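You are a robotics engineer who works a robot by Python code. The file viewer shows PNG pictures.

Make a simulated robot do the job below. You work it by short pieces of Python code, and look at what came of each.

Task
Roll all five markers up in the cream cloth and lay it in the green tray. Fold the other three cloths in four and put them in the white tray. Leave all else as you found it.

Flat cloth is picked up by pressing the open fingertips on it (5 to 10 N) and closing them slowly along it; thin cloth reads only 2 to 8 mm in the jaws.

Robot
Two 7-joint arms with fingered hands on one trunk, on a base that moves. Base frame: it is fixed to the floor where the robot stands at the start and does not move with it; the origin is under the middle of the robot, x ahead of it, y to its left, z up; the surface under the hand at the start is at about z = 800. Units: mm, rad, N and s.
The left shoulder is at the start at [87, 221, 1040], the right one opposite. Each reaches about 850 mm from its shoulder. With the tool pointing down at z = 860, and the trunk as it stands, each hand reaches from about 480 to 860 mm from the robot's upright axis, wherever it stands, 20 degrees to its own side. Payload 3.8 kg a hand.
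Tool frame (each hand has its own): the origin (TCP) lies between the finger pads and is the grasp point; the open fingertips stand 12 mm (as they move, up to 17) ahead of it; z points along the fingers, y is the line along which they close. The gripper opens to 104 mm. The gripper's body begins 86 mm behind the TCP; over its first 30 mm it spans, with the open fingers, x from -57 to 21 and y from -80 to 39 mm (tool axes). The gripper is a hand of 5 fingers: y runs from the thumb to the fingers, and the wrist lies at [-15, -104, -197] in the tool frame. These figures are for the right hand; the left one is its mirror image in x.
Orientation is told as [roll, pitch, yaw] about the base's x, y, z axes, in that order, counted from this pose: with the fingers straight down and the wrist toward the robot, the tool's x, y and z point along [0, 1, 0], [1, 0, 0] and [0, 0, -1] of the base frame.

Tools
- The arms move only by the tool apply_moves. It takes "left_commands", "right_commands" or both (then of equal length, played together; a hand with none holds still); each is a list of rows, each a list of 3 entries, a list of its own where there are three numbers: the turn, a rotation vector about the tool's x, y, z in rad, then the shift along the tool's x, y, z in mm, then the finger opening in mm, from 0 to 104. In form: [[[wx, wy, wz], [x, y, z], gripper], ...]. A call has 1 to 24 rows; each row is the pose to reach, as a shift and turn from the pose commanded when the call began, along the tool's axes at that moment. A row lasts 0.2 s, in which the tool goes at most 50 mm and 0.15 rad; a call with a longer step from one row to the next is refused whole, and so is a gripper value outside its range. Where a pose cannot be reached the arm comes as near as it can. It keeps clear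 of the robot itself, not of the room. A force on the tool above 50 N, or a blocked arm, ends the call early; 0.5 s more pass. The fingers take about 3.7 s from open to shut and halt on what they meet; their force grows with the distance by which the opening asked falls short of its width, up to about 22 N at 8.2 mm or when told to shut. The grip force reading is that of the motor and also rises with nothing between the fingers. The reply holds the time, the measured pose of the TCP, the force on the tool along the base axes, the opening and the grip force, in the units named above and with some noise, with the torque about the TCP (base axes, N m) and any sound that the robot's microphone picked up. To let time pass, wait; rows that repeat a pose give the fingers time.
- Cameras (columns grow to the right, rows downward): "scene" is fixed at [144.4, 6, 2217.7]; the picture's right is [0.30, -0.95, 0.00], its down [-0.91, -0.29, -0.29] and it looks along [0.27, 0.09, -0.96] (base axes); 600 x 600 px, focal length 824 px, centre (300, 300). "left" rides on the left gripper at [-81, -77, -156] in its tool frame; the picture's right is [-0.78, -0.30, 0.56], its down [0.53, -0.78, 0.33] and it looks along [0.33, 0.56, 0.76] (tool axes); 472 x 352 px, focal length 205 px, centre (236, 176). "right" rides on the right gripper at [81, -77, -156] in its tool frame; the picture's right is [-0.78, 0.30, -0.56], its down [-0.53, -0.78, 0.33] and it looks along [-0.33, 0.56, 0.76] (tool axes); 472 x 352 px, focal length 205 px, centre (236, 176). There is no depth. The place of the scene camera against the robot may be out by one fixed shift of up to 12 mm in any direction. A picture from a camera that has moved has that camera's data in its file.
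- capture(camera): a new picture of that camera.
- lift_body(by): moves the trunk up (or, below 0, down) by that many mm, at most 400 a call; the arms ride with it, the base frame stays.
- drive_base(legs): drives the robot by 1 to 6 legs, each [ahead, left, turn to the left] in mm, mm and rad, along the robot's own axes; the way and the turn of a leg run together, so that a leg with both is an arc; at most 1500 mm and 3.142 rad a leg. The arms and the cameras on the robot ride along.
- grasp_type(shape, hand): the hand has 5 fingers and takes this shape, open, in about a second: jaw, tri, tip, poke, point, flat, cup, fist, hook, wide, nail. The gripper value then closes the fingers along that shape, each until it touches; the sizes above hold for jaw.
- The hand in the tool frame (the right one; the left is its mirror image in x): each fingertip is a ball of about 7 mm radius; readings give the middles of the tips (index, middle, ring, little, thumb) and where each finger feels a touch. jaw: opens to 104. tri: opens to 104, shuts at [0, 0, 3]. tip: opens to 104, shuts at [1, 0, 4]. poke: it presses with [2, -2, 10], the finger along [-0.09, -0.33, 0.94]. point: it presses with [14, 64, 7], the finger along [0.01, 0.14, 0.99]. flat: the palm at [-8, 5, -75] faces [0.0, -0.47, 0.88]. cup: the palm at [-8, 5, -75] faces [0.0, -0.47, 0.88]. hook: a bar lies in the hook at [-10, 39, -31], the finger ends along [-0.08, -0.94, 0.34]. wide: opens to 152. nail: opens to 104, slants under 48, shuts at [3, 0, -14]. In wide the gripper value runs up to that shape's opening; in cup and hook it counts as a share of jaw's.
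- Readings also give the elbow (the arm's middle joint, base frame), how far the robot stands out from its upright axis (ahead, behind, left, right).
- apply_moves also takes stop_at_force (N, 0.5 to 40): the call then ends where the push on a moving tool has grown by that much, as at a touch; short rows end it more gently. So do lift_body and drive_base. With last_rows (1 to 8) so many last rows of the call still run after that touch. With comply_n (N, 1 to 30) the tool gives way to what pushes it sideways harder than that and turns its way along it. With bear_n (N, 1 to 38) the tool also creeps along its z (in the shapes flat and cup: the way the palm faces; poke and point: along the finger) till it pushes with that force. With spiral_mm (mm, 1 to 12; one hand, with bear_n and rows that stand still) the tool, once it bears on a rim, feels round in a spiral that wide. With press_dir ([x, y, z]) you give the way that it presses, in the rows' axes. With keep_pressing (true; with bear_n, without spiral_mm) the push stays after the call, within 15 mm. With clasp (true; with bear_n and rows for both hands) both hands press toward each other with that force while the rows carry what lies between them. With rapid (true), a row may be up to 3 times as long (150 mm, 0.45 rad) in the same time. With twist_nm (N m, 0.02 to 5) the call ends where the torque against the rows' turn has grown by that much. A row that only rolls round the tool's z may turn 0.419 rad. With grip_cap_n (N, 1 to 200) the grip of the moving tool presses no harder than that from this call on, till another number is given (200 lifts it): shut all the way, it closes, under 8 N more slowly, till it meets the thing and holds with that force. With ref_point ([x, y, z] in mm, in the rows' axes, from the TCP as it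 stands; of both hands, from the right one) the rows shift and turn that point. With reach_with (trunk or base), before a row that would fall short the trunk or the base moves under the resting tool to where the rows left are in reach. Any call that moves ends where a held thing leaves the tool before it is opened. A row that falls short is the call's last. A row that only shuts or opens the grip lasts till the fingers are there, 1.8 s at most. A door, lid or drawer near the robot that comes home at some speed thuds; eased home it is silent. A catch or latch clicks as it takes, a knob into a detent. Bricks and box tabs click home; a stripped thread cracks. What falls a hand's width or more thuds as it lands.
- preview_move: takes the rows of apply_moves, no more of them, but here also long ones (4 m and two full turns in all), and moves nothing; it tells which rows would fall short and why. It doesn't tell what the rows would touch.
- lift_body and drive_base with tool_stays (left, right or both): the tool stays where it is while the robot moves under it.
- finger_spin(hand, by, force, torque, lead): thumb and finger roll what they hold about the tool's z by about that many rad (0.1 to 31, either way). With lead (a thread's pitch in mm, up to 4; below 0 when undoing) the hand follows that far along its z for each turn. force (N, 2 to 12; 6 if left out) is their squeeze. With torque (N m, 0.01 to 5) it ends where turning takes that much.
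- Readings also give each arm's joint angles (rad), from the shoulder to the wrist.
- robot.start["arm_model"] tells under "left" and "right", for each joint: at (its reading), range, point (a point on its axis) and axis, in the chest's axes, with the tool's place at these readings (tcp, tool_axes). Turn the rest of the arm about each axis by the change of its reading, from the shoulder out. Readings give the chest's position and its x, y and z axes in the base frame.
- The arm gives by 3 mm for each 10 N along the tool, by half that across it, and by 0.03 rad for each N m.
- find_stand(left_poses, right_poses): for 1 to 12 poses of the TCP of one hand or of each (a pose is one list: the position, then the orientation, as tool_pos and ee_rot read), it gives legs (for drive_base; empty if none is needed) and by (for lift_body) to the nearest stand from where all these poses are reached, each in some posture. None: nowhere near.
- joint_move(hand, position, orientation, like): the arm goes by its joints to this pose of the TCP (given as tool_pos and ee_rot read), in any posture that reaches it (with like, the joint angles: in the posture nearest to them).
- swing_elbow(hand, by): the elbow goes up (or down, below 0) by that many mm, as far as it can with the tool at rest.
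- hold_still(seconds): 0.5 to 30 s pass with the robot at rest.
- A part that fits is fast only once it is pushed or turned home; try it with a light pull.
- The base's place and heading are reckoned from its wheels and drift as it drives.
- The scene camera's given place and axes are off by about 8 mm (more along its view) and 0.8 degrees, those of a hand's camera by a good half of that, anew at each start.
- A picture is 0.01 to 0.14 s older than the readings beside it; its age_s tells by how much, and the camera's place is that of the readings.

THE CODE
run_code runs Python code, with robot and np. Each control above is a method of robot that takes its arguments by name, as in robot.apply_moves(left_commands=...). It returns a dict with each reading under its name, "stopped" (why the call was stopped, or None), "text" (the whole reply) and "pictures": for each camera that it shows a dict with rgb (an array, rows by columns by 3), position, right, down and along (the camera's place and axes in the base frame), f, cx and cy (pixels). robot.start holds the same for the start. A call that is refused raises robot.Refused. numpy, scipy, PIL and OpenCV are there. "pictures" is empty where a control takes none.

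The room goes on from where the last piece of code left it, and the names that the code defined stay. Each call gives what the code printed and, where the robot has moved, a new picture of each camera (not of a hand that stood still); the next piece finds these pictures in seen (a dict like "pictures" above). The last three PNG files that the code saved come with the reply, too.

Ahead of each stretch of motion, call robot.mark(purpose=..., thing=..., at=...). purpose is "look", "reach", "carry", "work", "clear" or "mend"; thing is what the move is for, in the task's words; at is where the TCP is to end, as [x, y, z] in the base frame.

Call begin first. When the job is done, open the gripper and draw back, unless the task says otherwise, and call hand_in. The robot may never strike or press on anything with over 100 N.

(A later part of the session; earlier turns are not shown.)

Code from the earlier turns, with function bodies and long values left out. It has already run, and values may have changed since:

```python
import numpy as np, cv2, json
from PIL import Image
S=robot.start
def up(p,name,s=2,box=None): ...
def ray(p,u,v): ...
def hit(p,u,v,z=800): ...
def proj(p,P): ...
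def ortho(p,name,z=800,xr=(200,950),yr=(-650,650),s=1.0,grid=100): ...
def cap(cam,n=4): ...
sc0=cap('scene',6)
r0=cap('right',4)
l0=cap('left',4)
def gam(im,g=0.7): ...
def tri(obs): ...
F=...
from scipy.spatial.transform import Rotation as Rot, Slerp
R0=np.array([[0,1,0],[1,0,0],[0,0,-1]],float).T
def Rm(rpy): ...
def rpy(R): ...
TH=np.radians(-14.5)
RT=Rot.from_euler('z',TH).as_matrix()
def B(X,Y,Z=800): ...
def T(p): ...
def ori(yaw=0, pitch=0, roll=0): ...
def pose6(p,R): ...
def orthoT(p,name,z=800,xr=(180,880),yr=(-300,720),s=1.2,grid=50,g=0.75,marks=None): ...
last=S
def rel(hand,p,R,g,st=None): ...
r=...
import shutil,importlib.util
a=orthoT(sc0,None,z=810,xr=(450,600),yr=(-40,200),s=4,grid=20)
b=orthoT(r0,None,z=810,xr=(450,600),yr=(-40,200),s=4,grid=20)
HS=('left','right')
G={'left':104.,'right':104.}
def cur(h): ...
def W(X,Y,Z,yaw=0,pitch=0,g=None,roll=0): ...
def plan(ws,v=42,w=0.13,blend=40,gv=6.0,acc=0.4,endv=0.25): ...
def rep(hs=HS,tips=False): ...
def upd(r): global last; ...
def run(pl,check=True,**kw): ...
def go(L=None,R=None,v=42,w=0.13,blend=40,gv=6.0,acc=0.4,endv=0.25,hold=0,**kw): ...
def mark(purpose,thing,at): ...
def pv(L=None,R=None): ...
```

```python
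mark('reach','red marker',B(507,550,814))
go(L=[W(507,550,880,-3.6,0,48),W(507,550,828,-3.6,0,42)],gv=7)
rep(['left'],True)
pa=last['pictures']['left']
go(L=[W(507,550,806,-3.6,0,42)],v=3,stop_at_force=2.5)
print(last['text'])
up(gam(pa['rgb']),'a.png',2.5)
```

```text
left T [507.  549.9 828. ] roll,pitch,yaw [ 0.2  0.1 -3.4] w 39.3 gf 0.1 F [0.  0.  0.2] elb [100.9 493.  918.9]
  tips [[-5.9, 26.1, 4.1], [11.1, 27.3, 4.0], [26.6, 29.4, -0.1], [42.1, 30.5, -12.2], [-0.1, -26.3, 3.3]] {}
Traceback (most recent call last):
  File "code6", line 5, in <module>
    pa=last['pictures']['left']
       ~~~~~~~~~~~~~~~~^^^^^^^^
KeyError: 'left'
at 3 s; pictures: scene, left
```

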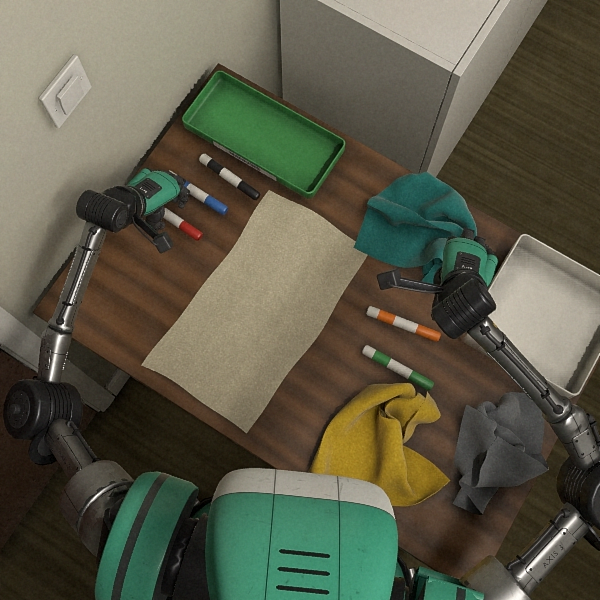

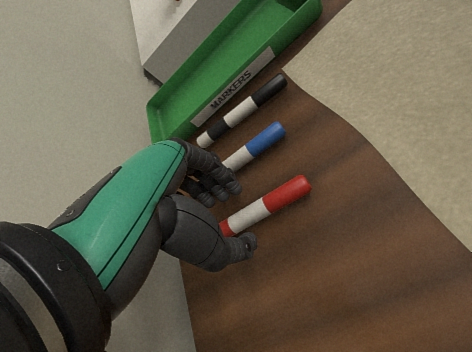

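```python
pa=seen['left']
def tipsW(h,st=None):
    st=st or last; p=np.array(st[h+'_tool_pos']); R=Rm(st[h+'_ee_rot'])
    return np.array([p+R@np.array(t) for t in st[h+'_fingertips']])
def show(p,name,s=3,box=None,pts=None,g=0.7):
    im=gam(p['rgb'],g); x0=y0=0
    if box is not None: im=im[box[1]:box[3],box[0]:box[2]]; x0,y0=box[:2]
    im=cv2.resize(np.ascontiguousarray(im),None,fx=s,fy=s,interpolation=cv2.INTER_CUBIC)
    if pts is not None:
        for q in pts:
            u=proj(p,q); cv2.circle(im,(int((u[0]-x0)*s),int((u[1]-y0)*s)),4,(255,0,255),1)
    if name: Image.fromarray(im).save(name)
    return im
show(pa,'a.png',5,(150,100,340,290),tipsW('left'))
orthoT(pa,'o2.png',z=810,xr=(440,700),yr=(400,660),s=3,grid=20)
go(L=[W(507,550,806,-3.6,0,42)],v=3,stop_at_force=2.5)
print(last['text'])
```

```text
clock: 4.9
left_tool_pos: [629.3, 405.9, 814.3]
left_ee_rot: [0.002, -0.002, -0.321]
left_contact_force: [0.1, 0.3, 1.3]
left_ft_torque: [0.0, -0.04, 0.02]
left_gripper_width: 42.6
left_grip_force: 0.1
left_shape: jaw
left_fingertips: [[-7.1, 28.6, 4.5], [11.1, 27.3, 4.0], [26.6, 29.4, -0.1], [42.1, 30.5, -12.2], [-0.2, -29.0, 3.3]]
left_touch: [[-10.2, 28.2, 12.4], -, -, -, -]
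left_joint angles: [0.93, 0.935, -0.288, 1.449, 1.141, -1.29, -0.243]
left_elbow: [220.0, 451.1, 915.0]
right_tool_pos: [587.3, -92.3, 1015.0]
right_ee_rot: [-0.007, 0.005, 0.001]
right_contact_force: [-0.2, -0.2, 0.5]
right_ft_torque: [0.02, -0.01, 0.02]
right_gripper_width: 103.8
right_grip_force: 0.1
right_shape: jaw
right_fingertips: [[6.1, 58.3, 2.6], [-10.3, 58.7, 3.8], [-27.9, 59.6, -0.7], [-43.4, 56.9, -19.3], [0.0, -58.0, 2.0]]
right_joint angles: [1.932, 0.614, -1.175, 1.731, 1.136, -1.691, 0.997]
right_elbow: [340.0, -367.2, 1073.8]
left joints allow a turn about the tool's z of: [1.047, -2.618]
trunk travel left (down, up): [-132.0, 325.0]
robot x, y, heading: [-3.1, 0.6, 0.0]
stands out: [700.0, 330.0, 520.0, 440.0]
chest position: [48.9, -0.0, 1050.9]
chest axes: [[0.9624, 0.0, -0.2717], [0.0, 1.0, 0.0], [0.2717, 0.0, 0.9624]]
stopped in row 8 (left hand): the force on the tool changed by as much as was asked; the commanded pose now lies on the row's line, as far along as the tool got
at 5 s; pictures: scene, left, a.png, o2.png
```

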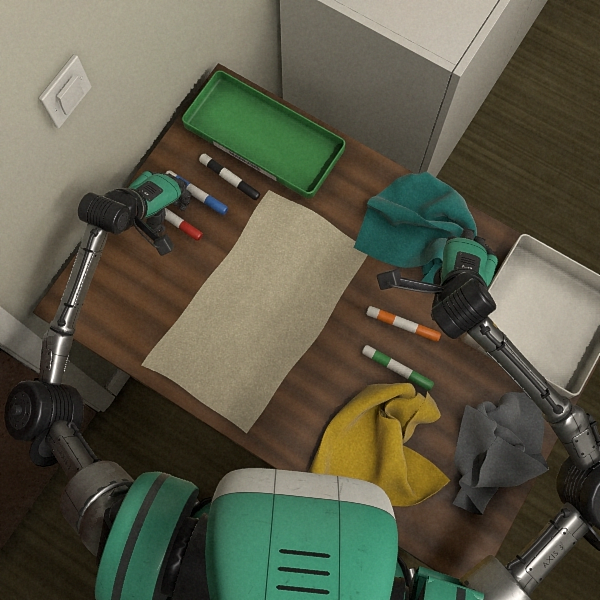

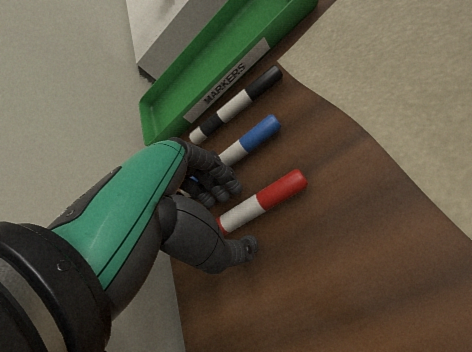

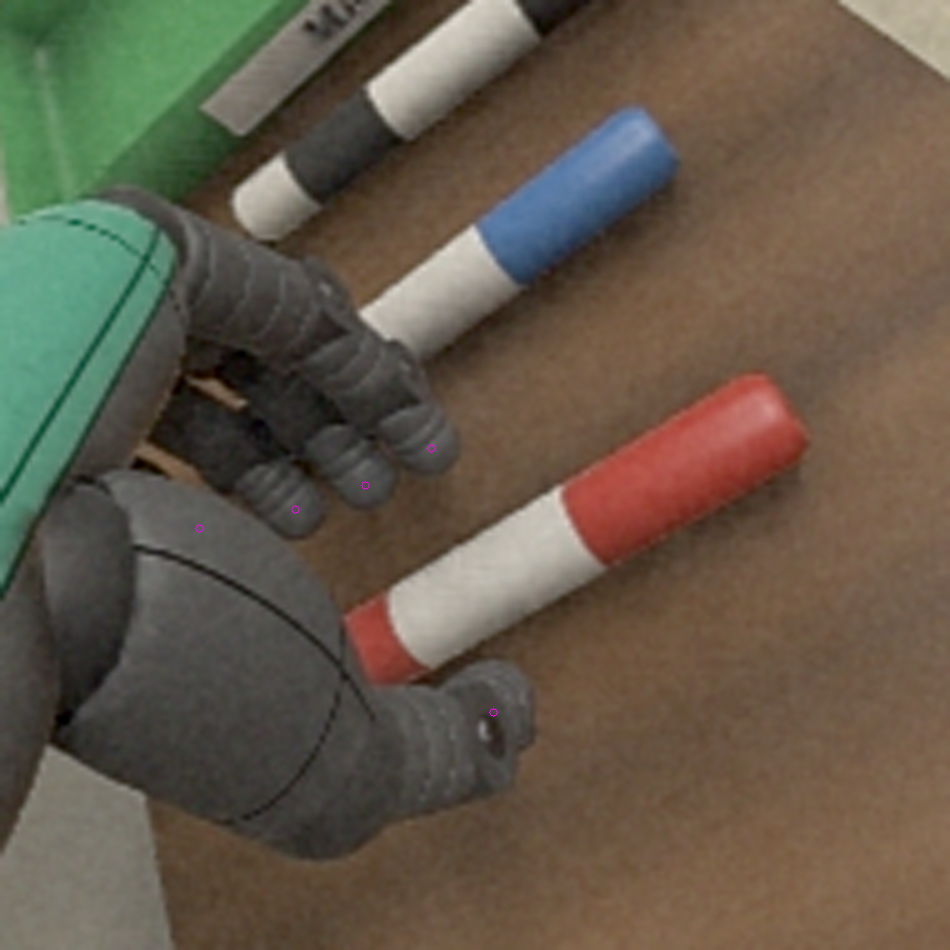

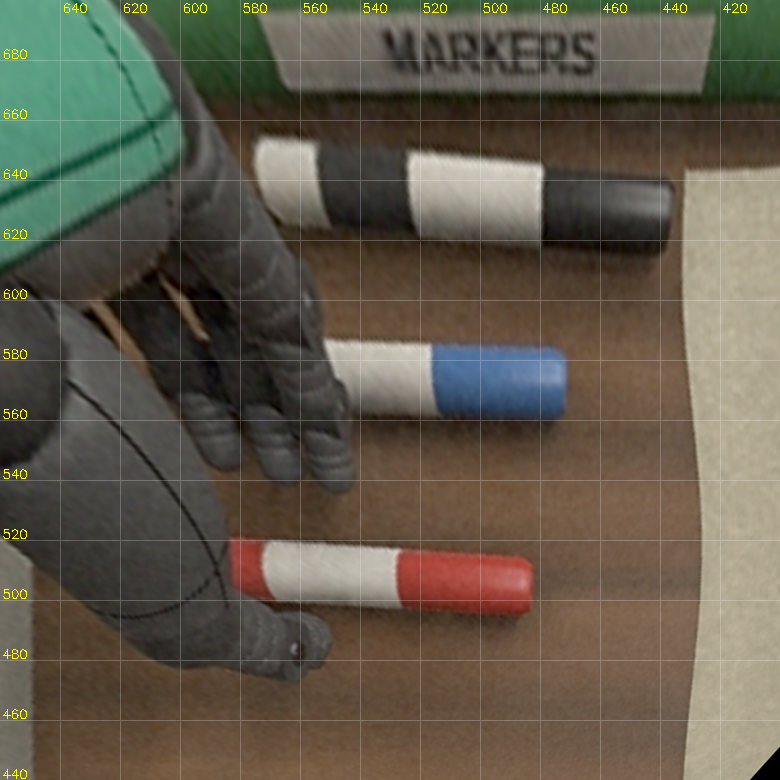

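```python
def rep(hs=HS,tips=False):
    for h in hs:
        p,R=cur(h); e=Rot.from_matrix(RT.T@R@R0.T).as_euler('xyz',degrees=True)
        print(h,'T',T(p),'roll,pitch,yaw',e*[1,-1,1],'w',last[h+'_gripper_width'],'gf',last[h+'_grip_force'],'F',T(last[h+'_contact_force']),'elb',T(last[h+'_elbow']))
        if tips: print('  tips',last[h+'_fingertips'],[l for l in last['text'].split('\n') if l.startswith(h+'_touch')])
    if last.get('stopped'): print('STOPPED',last['stopped'])
def grip(n=1,**kw):
    hs={h:kw.pop(h) for h in HS if h in kw}
    cmd={h+'_commands':[[[0,0,0],[0,0,0],float(g)]]*n for h,g in hs.items()}
    r=upd(robot.apply_moves(**cmd,**kw))
    for h,g in hs.items(): G[h]=g
    return r
G['left']=42
p,R=W(507,550,817.5,-3.6)[:2]
upd(robot.apply_moves(left_commands=[rel('left',p,R,36),rel('left',p,R,0),rel('left',p,R,0)],grip_cap_n=10)); G['left']=0
rep(['left'],True)
if 12<last['left_gripper_width']<24:
    mark('carry','red marker',B(536,323,821))
    go(L=[W(507,550,870,-3.6),W(536,323,870,0),W(536,323,826,0)])
    rep(['left'],True)
    pa=cap('left',2); show(pa,'a.png',3)
    go(L=[W(536,323,816,0)],v=2.5,stop_at_force=1.5)
    rep(['left'],True)
```

```text
left T [506.6 549.8 817.1] roll,pitch,yaw [-0.2 -0.3 -3.4] w 12.9 gf 10.0 F [-0.1 -0.   0.5] elb [100.1 491.6 915.8]
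  tips [[-6.1, 13.9, 3.8], [10.4, 12.7, 4.2], [27.1, 10.7, 0.2], [42.9, 10.1, -12.3], [-1.2, -14.0, 2.1]] ['left_touch: [[-5.2, 9.0, 4.1], [9.1, 7.4, 4.1], [26.5, 6.2, 2.9], -, [0.4, -9.1, 2.7]]']
left T [536.  322.3 826.3] roll,pitch,yaw [0.1 0.1 0.1] w 12.9 gf 10.3 F [0.1 0.1 0.1] elb [155.7 448.3 881.1]
  tips [[-6.1, 13.9, 3.8], [10.4, 12.7, 4.2], [27.0, 10.3, 1.1], [42.9, 10.1, -12.3], [-1.2, -14.0, 2.1]] ['left_touch: [[-6.1, 8.7, 4.1], [10.6, 8.4, 3.5], [25.8, 6.2, 2.7], -, [-0.1, -8.7, 2.4]]']
left T [536.1 323.5 817.1] roll,pitch,yaw [0.1 0.1 0.1] w 12.9 gf 10.3 F [-0.3 -0.2  1.5] elb [151.9 447.3 878.1]
  tips [[-6.1, 13.9, 3.8], [10.4, 12.7, 4.2], [27.0, 10.3, 1.1], [42.9, 10.1, -12.3], [0.2, -13.9, 2.6]] ['left_touch: [[-6.4, 9.7, 3.7], [10.1, 7.9, 4.0], [26.8, 6.1, 2.7], -, [-0.4, -8.9, 2.7]]']
STOPPED stopped in row 7 (left hand): the force on the tool changed by as much as was asked; the commanded pose now lies on the row's line, as far along as the tool got
at 12 s; pictures: scene, left, a.png
```

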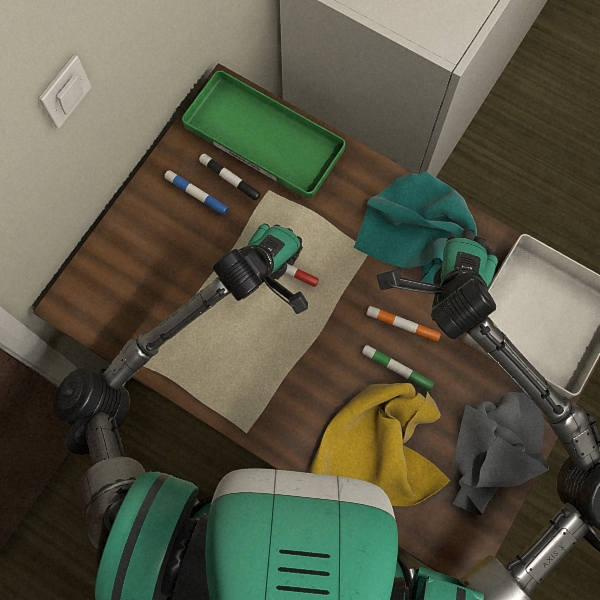

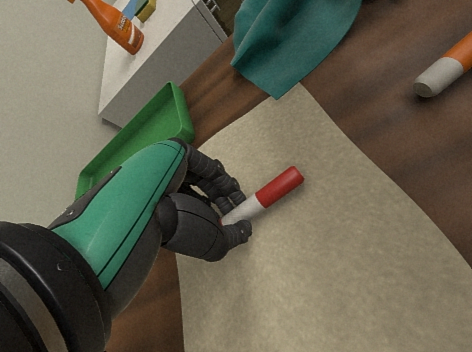

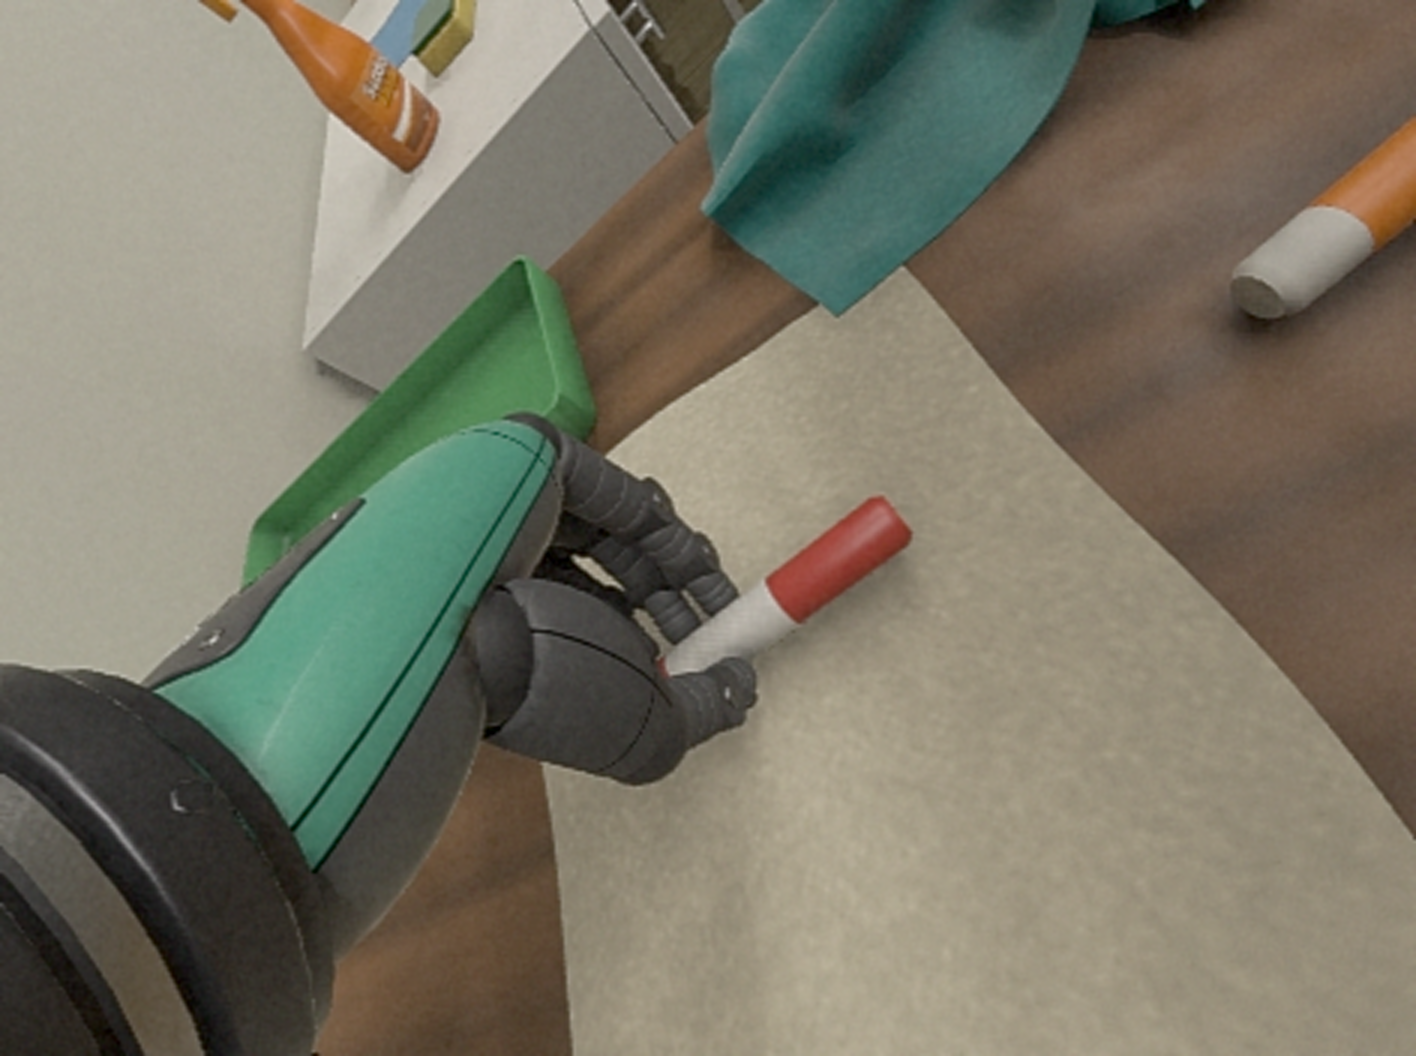

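```python
sc=cap('scene',3); pl_=cap('left',3)
a=orthoT(sc,None,z=812,xr=(480,600),yr=(200,440),s=4,grid=20)
b=orthoT(pl_,None,z=813,xr=(480,600),yr=(200,440),s=4,grid=20)
Image.fromarray(np.vstack([a,b])).save('o3.png')
```

```text
at 12 s; pictures: o3.png
```

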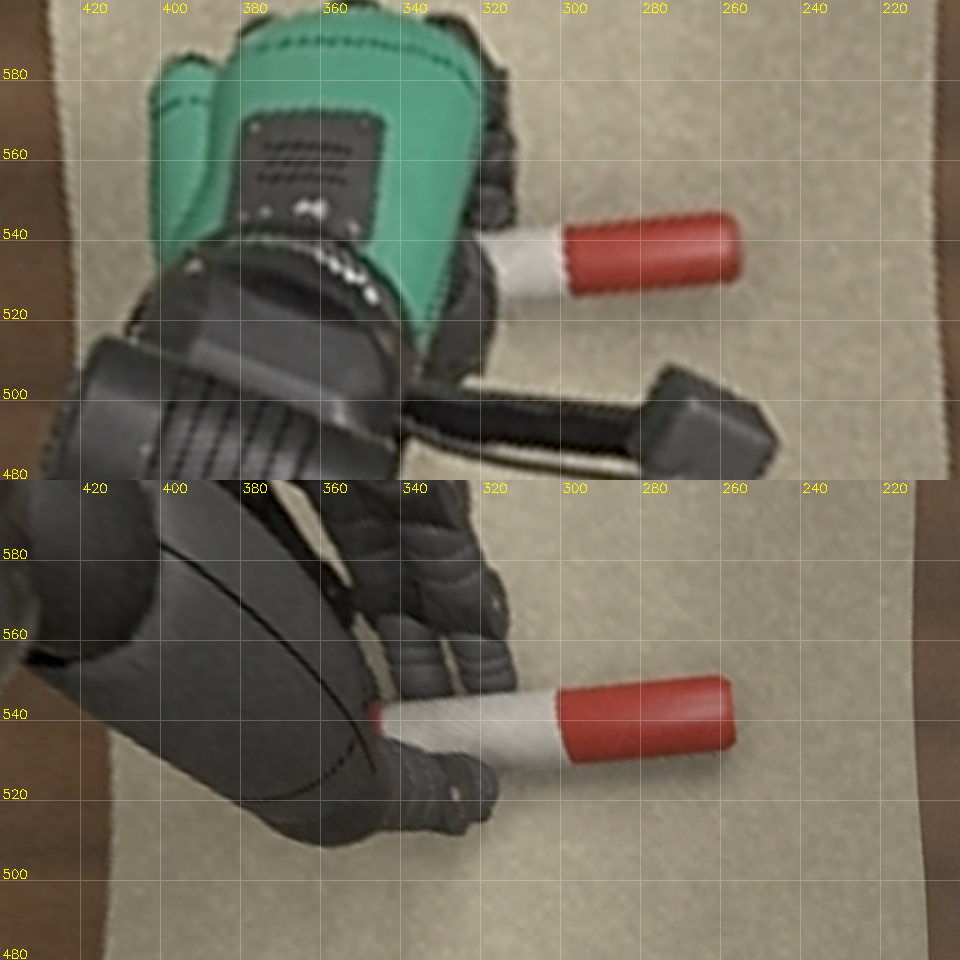

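```python
mark('carry','red marker',B(536,323,817.5))
go(L=[W(536,323,817.6,-4.7)],w=0.05)
mark('clear','red marker',B(536,323,860))
grip(left=28)
rep(['left'],True)
mark('reach','blue marker',B(573,538,817))
go(L=[W(536,323,870,-4.7,0,32),W(573,538,870,-3,0,40),W(573,538,817.5,-3,0,40)])
rep(['left'],True)
sc=cap('scene',3); pl_=cap('left',2)
a=orthoT(sc,None,z=812,xr=(480,600),yr=(200,440),s=4,grid=20)
b=orthoT(pl_,None,z=812,xr=(520,640),yr=(400,640),s=4,grid=20)
Image.fromarray(np.vstack([a,b])).save('o3.png')
```

```text
left T [535.8 323.  817.3] roll,pitch,yaw [-0.3 -0.1 -5. ] w 26.7 gf 0.0 F [ 0.   0.  -0.1] elb [150.  449.9 880.2]
  tips [[-6.3, 20.2, 3.8], [11.1, 21.0, 3.9], [27.2, 20.8, -0.6], [43.5, 24.2, -11.5], [-0.2, -22.3, 3.7]] []
left T [572.5 538.3 817.9] roll,pitch,yaw [ 0.2  0.2 -3.1] w 38.7 gf 0.1 F [0.1 0.  0.2] elb [165.6 466.4 921. ]
  tips [[-6.1, 27.9, 4.3], [11.0, 26.9, 3.7], [27.3, 26.8, -0.7], [43.5, 28.9, -11.8], [0.0, -28.2, 2.3]] []
at 17 s; pictures: scene, left, o3.png
```

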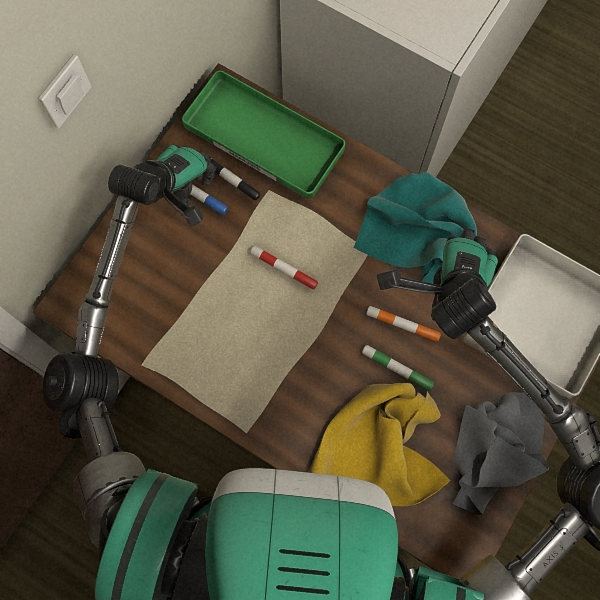

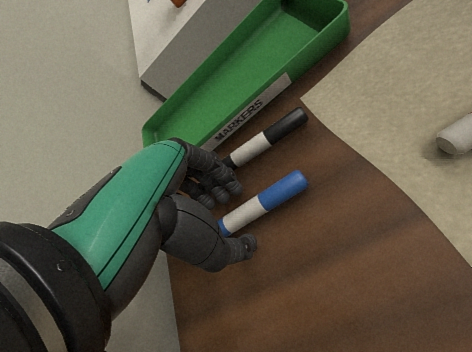

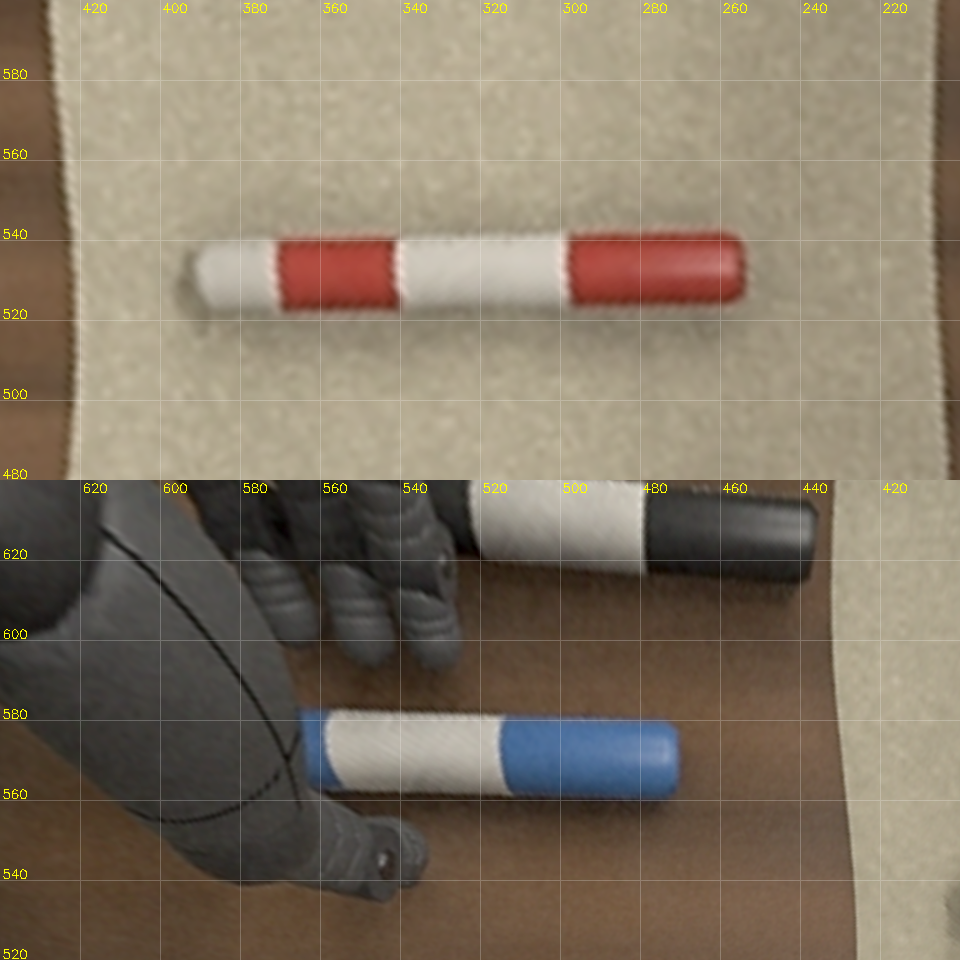

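```python
def spin(w,deg): return (w[0],w[1]@Rot.from_euler('z',deg,degrees=True).as_matrix(),w[2])
grip(2,left=0,grip_cap_n=8)
rep(['left'],True)
if 10<last['left_gripper_width']<24:
    mark('carry','blue marker',B(511,323,822))
    go(L=[W(573,538,865,-3,5),spin(W(505,323,865,0.5,33),3.5),spin(W(510,323,829,0.5,33),3.5)])
    rep(['left'],True)
sc=cap('scene',3); pl_=cap('left',3)
a=orthoT(sc,None,z=815,xr=(480,600),yr=(200,440),s=4,grid=20)
b=show(pl_,None,5,(170,130,362,270))
Image.fromarray(np.vstack([a,b])).save('o3.png')
```

```text
left T [572.4 538.1 818.1] roll,pitch,yaw [ 0.2  0.2 -3.1] w 12.6 gf 8.4 F [0.2 0.1 0.6] elb [165.6 466.4 921. ]
  tips [[-6.5, 12.8, 4.0], [10.3, 12.2, 4.2], [27.8, 7.7, 0.9], [42.8, 10.4, -11.8], [-0.1, -14.9, 3.0]] ['left_touch: [[-5.5, 7.3, 4.6], [11.1, 6.7, 5.4], [27.9, 3.5, 4.1], -, [-0.1, -8.9, 4.1]]']
left T [510.3 322.4 829.7] roll,pitch,yaw [ 2.  32.7 -3.6] w 12.0 gf 8.0 F [ 0.3  0.2 -0.1] elb [ 21.5 439.3 829.1]
  tips [[-6.5, 12.8, 4.0], [10.3, 12.2, 4.2], [28.1, 7.9, -0.1], [42.8, 10.4, -11.8], [-0.1, -14.9, 3.0]] ['left_touch: [[-5.8, 8.2, 4.9], [11.6, 7.5, 5.0], [28.3, 4.2, 3.5], -, [0.5, -9.9, 5.6]]']
at 21 s; pictures: scene, left, o3.png
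```

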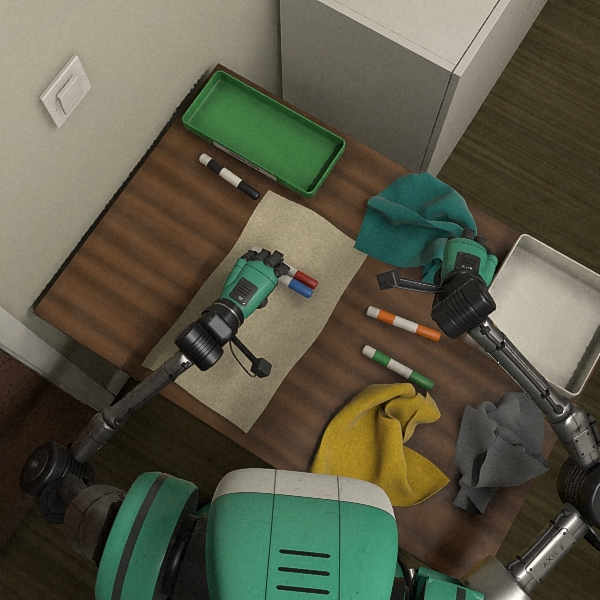

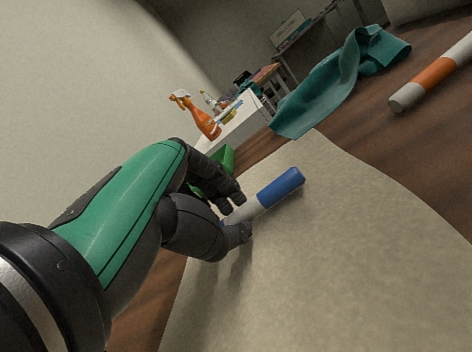

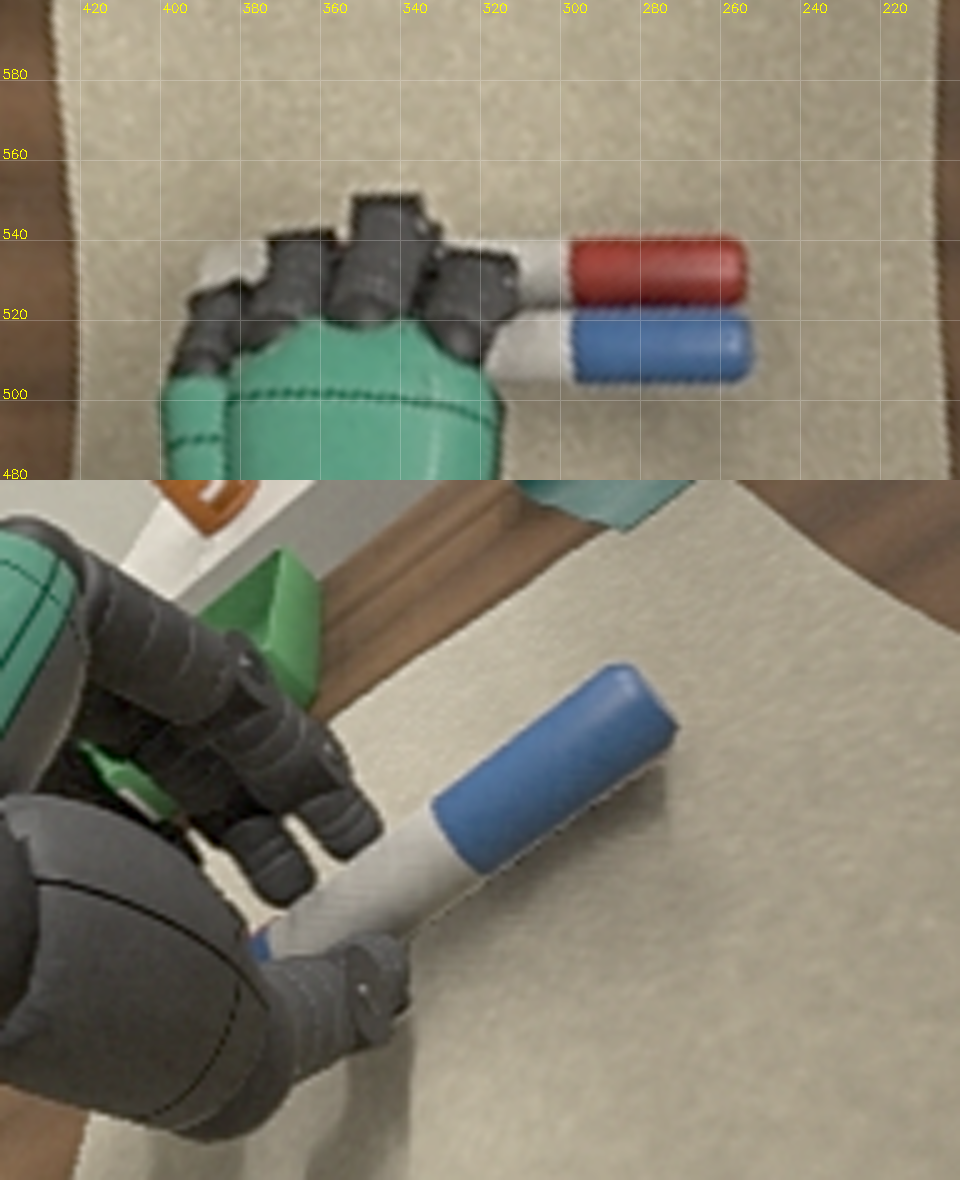

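```python
go(L=[spin(W(512.5,322.5,823,0.5,33),3.5)],v=4,stop_at_force=1.5)
rep(['left'],True)
mark('clear','blue marker',B(505,323,865))
go(L=[spin(W(514.5,322.5,824.5,0.5,33,24),3.5)],hold=2,gv=8)
rep(['left'],True)
pl_=cap('left',2)
mark('reach','black marker',B(631,503,817))
go(L=[W(505,323,868,0,28,28),W(631,503,875,-6,0,34),W(631,503,817.5,-6,0,34)])
rep(['left'],True)
sc=cap('scene',3); pl2=cap('left',2)
a=orthoT(sc,None,z=810,xr=(480,600),yr=(200,440),s=4,grid=20)
b=orthoT(pl2,None,z=812,xr=(580,700),yr=(400,640),s=4,grid=20)
Image.fromarray(np.vstack([a,b])).save('o3.png')
```

```text
left T [513.1 323.  823.1] roll,pitch,yaw [ 2.3 32.9 -3.3] w 11.4 gf 7.7 F [ 0.1 -0.1 -0.3] elb [ 21.7 435.3 825.1]
  tips [[-6.5, 12.8, 4.0], [10.6, 12.5, 3.4], [27.1, 7.6, -0.5], [42.8, 10.4, -11.8], [0.6, -15.6, 3.5]] ['left_touch: [[-6.5, 8.4, 4.6], [11.5, 7.4, 6.6], [28.5, 4.1, 4.6], -, [0.8, -10.0, 4.0]]']
left T [513.8 322.1 824.2] roll,pitch,yaw [ 2.3 32.9 -3.8] w 23.7 gf 0.0 F [0.  0.  0.2] elb [ 22.4 436.4 826. ]
  tips [[-5.7, 18.6, 4.5], [11.0, 19.8, 4.1], [27.2, 19.8, 0.4], [42.8, 21.1, -12.3], [-0.1, -20.0, 3.4]] []
left T [633.  502.1 829.2] roll,pitch,yaw [ 0.3  1.7 -6.1] w 33.6 gf 0.0 F [-2.2 -0.5 15.2] elb [221.3 434.3 942. ]
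  tips [[-5.8, 23.8, 3.8], [11.5, 22.7, 3.1], [26.5, 23.5, 0.2], [42.9, 25.5, -12.2], [0.5, -24.5, 2.6]] ['left_touch: [-, [10.8, 38.2, -0.2], -, -, -]']
at 27 s; pictures: scene, left, o3.png
```

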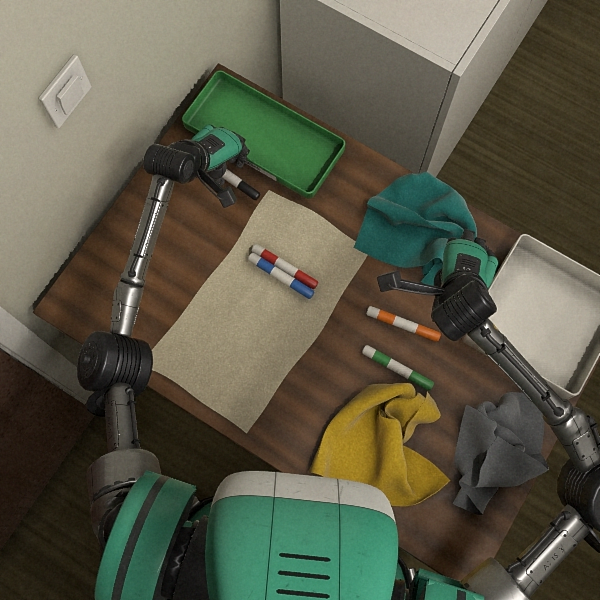

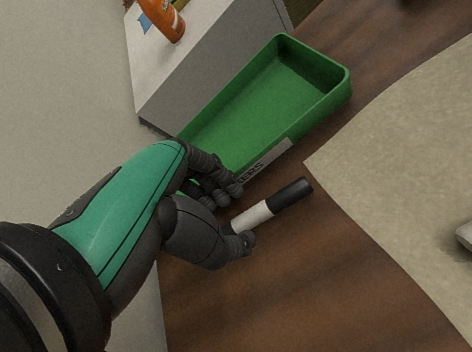

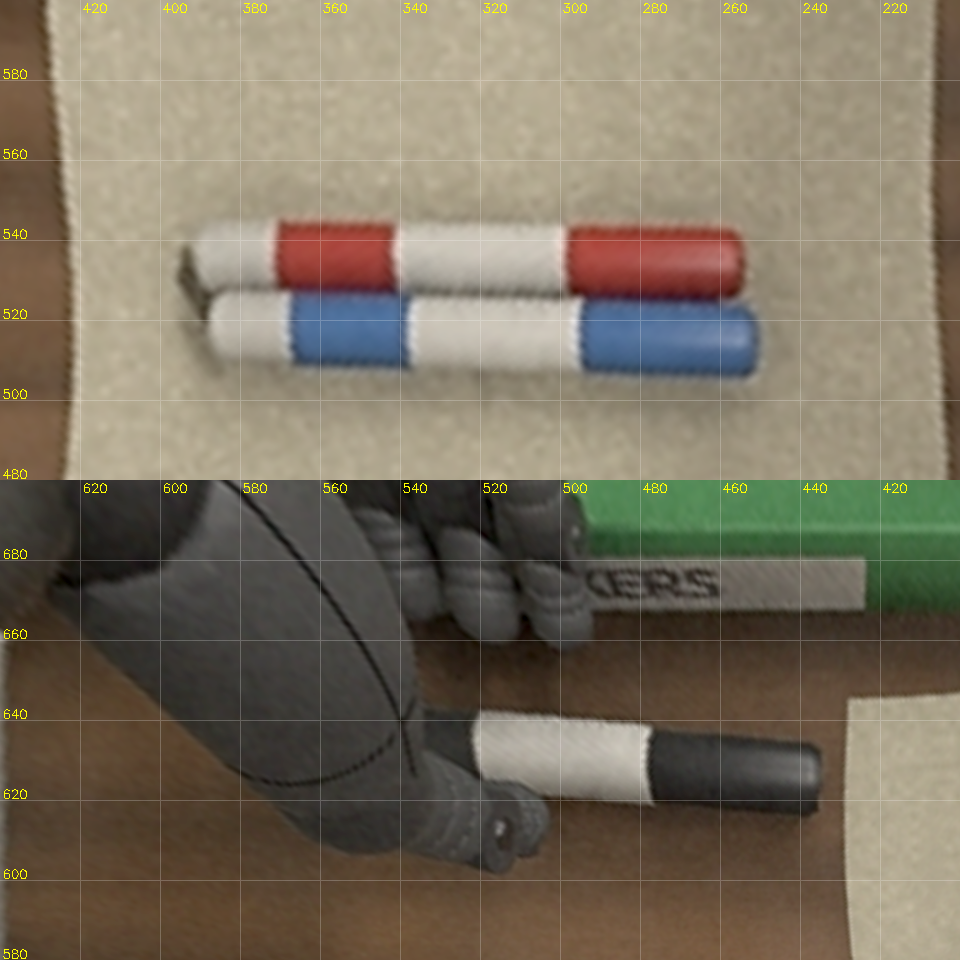

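```python
def setcmd(h,w):
    # use the commanded pose as the base of the next rows (when it differs from the measured one)
    global last
    last=dict(last); last[h+'_tool_pos']=list(w[0]); last[h+'_ee_rot']=list(rpy(w[1]))
setcmd('left',W(631,503,817.5,-6,0))
mark('mend','black marker',B(620,503,817.5))
upd(robot.apply_moves(left_commands=[rel('left',*W(631,503,831,-6)[:2],34),rel('left',*W(624,503,831,-6)[:2],37),rel('left',*W(623,503,827,-6)[:2],37)])); G['left']=37
rep(['left'],True)
go(L=[W(619.5,503,817.5,-6,0,37)],v=4,stop_at_force=2.5)
rep(['left'],True)
sc=cap('scene',3); pl2=cap('left',2)
orthoT(sc,'o.png',z=810,xr=(600,840),yr=(330,680),s=3,grid=20)
orthoT(sc0,'o2.png',z=810,xr=(600,840),yr=(330,680),s=3,grid=20)
```

```text
left T [624.1 503.2 827.3] roll,pitch,yaw [ 0.   0.2 -6. ] w 36.3 gf 0.0 F [ 0.1 -0.1  0.1] elb [216.1 438.2 938.9]
  tips [[-6.5, 26.3, 4.6], [10.6, 26.4, 4.4], [26.0, 25.6, -0.3], [43.0, 27.4, -11.7], [-0.5, -26.8, 2.6]] []
left T [619.6 503.1 817.7] roll,pitch,yaw [ 0.   0.2 -6. ] w 36.6 gf 0.0 F [-0.1 -0.   0.2] elb [210.5 440.7 931.9]
  tips [[-6.5, 26.3, 4.6], [10.6, 26.4, 4.4], [26.0, 25.6, -0.3], [43.0, 27.4, -11.7], [-0.5, -26.8, 2.6]] []
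at 29 s; pictures: scene, left, o.png, o2.png
```

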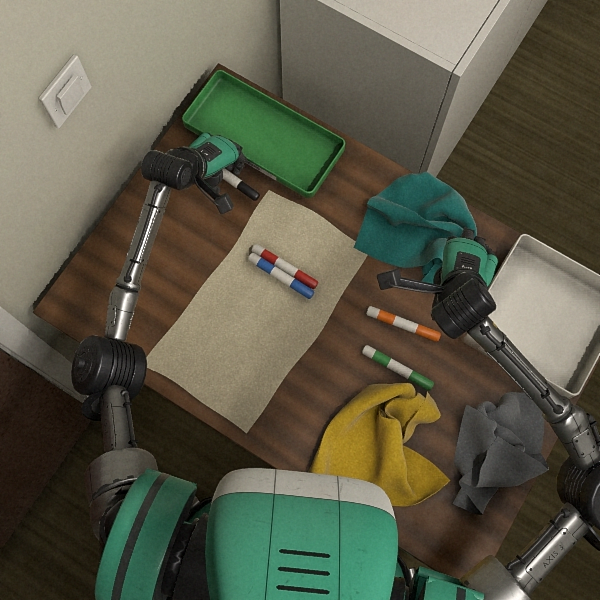

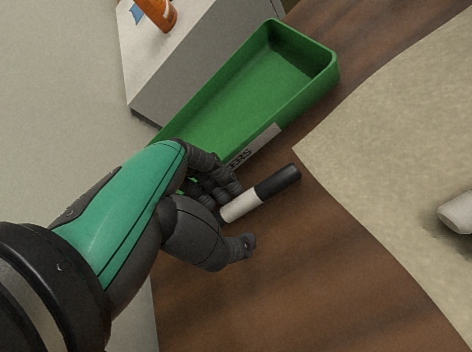

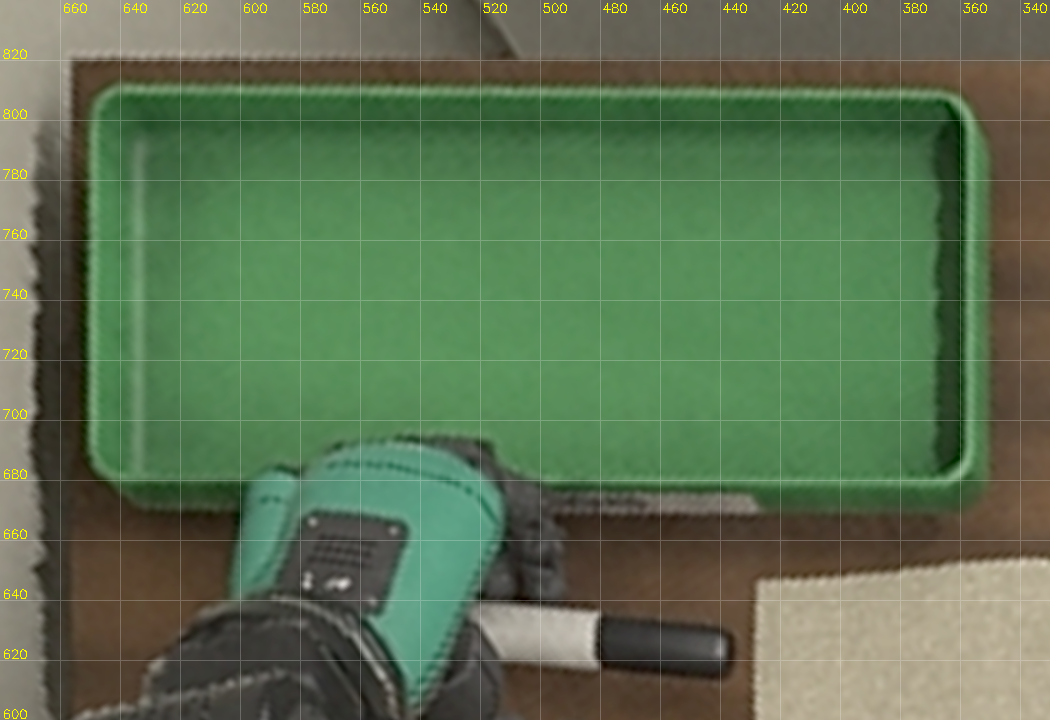

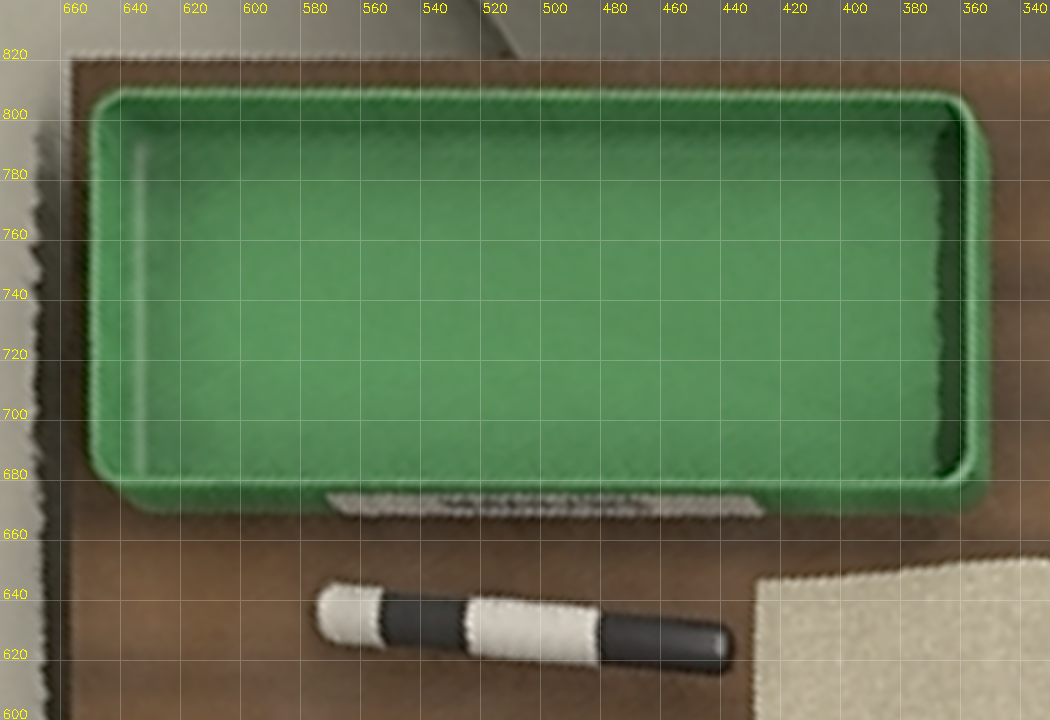

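```python
mark('reach','black marker',B(619.5,503,817.5))
grip(2,left=0,grip_cap_n=8)
rep(['left'],True)
if 10<last['left_gripper_width']<24:
    mark('carry','black marker',B(495,323,823))
    go(L=[W(617,503,865,-6,5),spin(W(489,324,868,-0.7,33),3.5),spin(W(493,324,829,-0.7,33),3.5)],
       R=[W(580,68,970,13,0,86),W(555,85,870,13,0,50),W(555,85,828,13,0,42)])
    rep(tips=True)
sc=cap('scene',3); pr=cap('right',3)
a=orthoT(sc,None,z=815,xr=(460,580),yr=(200,440),s=4,grid=20)
b=orthoT(pr,None,z=810,xr=(460,600),yr=(-40,200),s=4,grid=20)
Image.fromarray(np.vstack([a,b])).save('o3.png')
```

```text
left T [619.6 502.9 817.8] roll,pitch,yaw [ 0.   0.2 -6.1] w 13.2 gf 7.7 F [ 0.1 -0.2  0.8] elb [210.5 439.7 931.8]
  tips [[-4.8, 12.2, 3.2], [10.4, 11.4, 3.6], [28.1, 7.5, 0.5], [42.7, 8.4, -12.0], [0.2, -15.5, 1.6]] ['left_touch: [[-5.6, 6.8, 5.6], [11.4, 6.2, 5.7], [27.2, 3.2, 2.9], -, [0.1, -10.2, 5.2]]']
left T [492.4 324.2 828.7] roll,pitch,yaw [ 2.2 32.5 -5. ] w 13.2 gf 8.0 F [ 0.  -0.1 -0.2] elb [  2.3 434.4 827.2]
  tips [[-4.8, 12.2, 3.2], [10.4, 11.4, 3.6], [27.4, 6.7, 1.3], [42.7, 8.4, -12.0], [0.2, -15.5, 1.6]] ['left_touch: [[-5.0, 7.5, 4.9], [11.1, 5.0, 6.4], [27.2, 1.6, 3.3], -, [0.9, -9.5, 4.2]]']
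right T [555.   85.6 827.9] roll,pitch,yaw [ 0.  -0.  13.1] w 41.7 gf 0.0 F [ 0.4 -0.3  0.4] elb [ 416.1 -278.8  994. ]
  tips [[6.1, 28.3, 3.9], [-10.9, 27.5, 3.5], [-26.6, 28.0, -0.4], [-42.2, 30.1, -12.3], [0.1, -29.2, 3.2]] []
at 34 s; pictures: scene, right, left, o3.png
```

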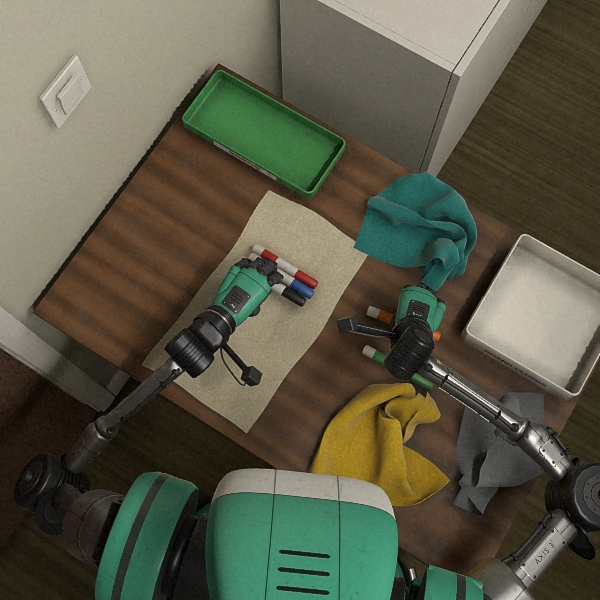

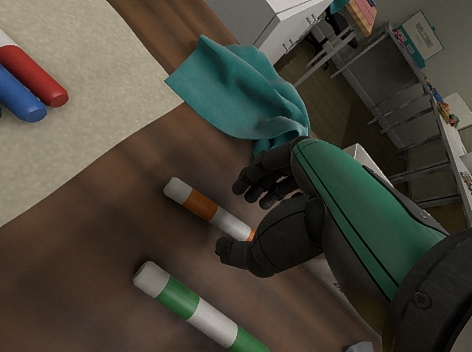

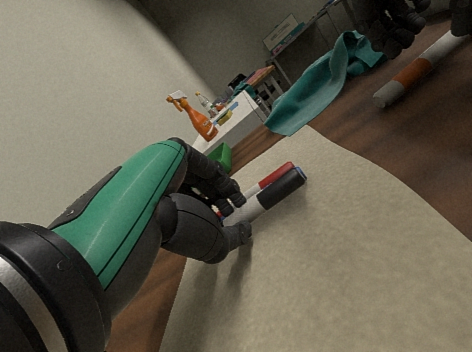

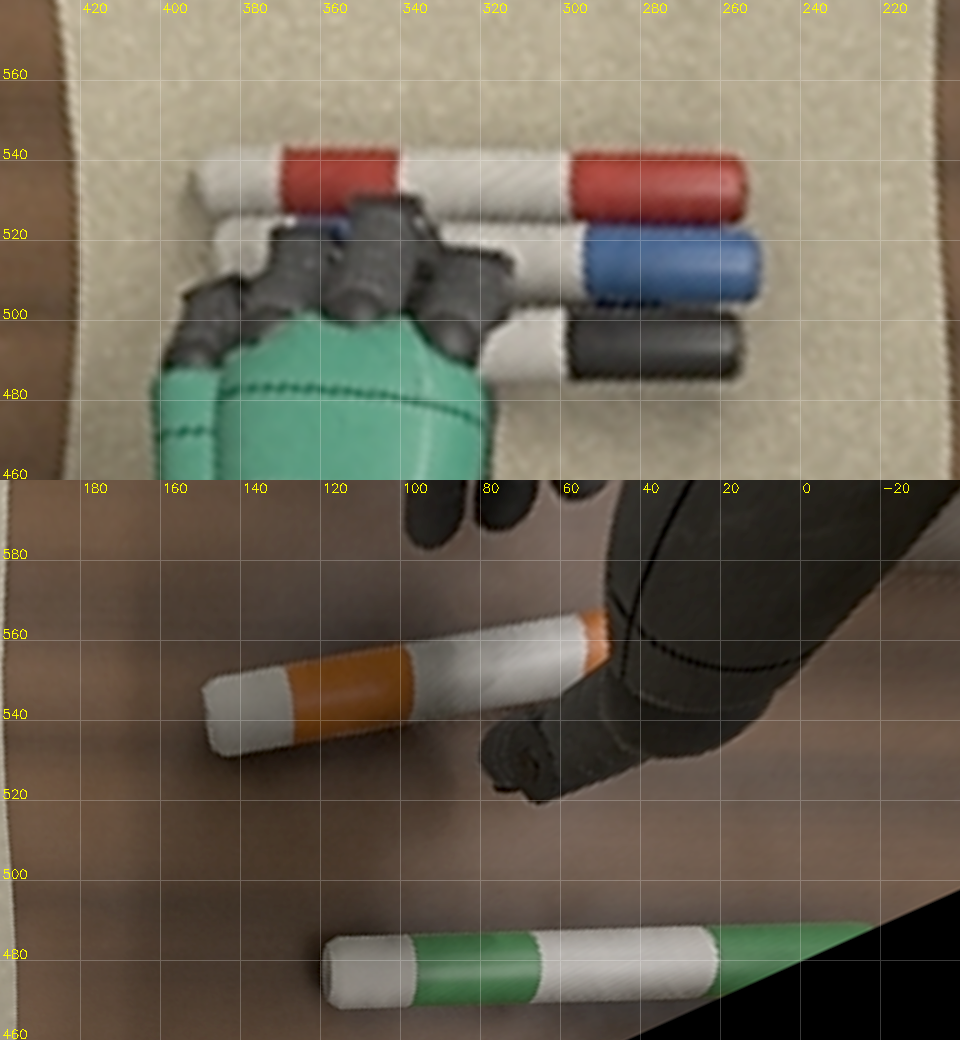

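```python
mark('carry','black marker',B(496,323,823))
go(L=[spin(W(496,323.5,823,-1.5,33),3.5)],v=4,stop_at_force=1.5)
mark('clear','black marker',B(560,520,900))
go(L=[spin(W(498,323.5,824.5,-1.5,33,24),3.5)],hold=2,gv=8)
go(L=[W(490,325,868,-2,28,28),W(560,520,900,-30,0,34)])
mark('reach','orange marker',B(554,85,814))
go(R=[W(554,85,806,13,0,42)],v=4,stop_at_force=2.5)
rep(tips=True)
sc=cap('scene',3)
a=orthoT(sc,'o3.png',z=810,xr=(460,580),yr=(200,440),s=4,grid=20)
```

```text
left T [560.3 519.2 900.1] roll,pitch,yaw [ -0.1  -0.2 -30. ] w 33.9 gf 0.1 F [ 0.2  0.1 -0.1] elb [196.3 467.1 974.2]
  tips [[-5.6, 24.5, 4.0], [10.9, 23.5, 3.8], [27.7, 23.9, 0.2], [41.6, 26.2, -11.7], [0.2, -24.3, 2.6]] []
right T [554.5  84.8 808.2] roll,pitch,yaw [ 0.  -0.1 13.1] w 42.3 gf 0.0 F [ 0.3 -0.5  1.6] elb [ 414.2 -279.3  985. ]
  tips [[6.1, 28.3, 3.9], [-10.9, 27.5, 3.5], [-26.6, 28.0, -0.4], [-42.2, 30.1, -12.3], [0.1, -29.2, 3.2]] ['right_touch: [-, -, -, -, [4.0, -32.9, 12.0]]']
STOPPED stopped in row 8 (right hand): the force on the tool changed by as much as was asked; the commanded pose now lies on the row's line, as far along as the tool got
at 42 s; pictures: scene, right, left, o3.png
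```

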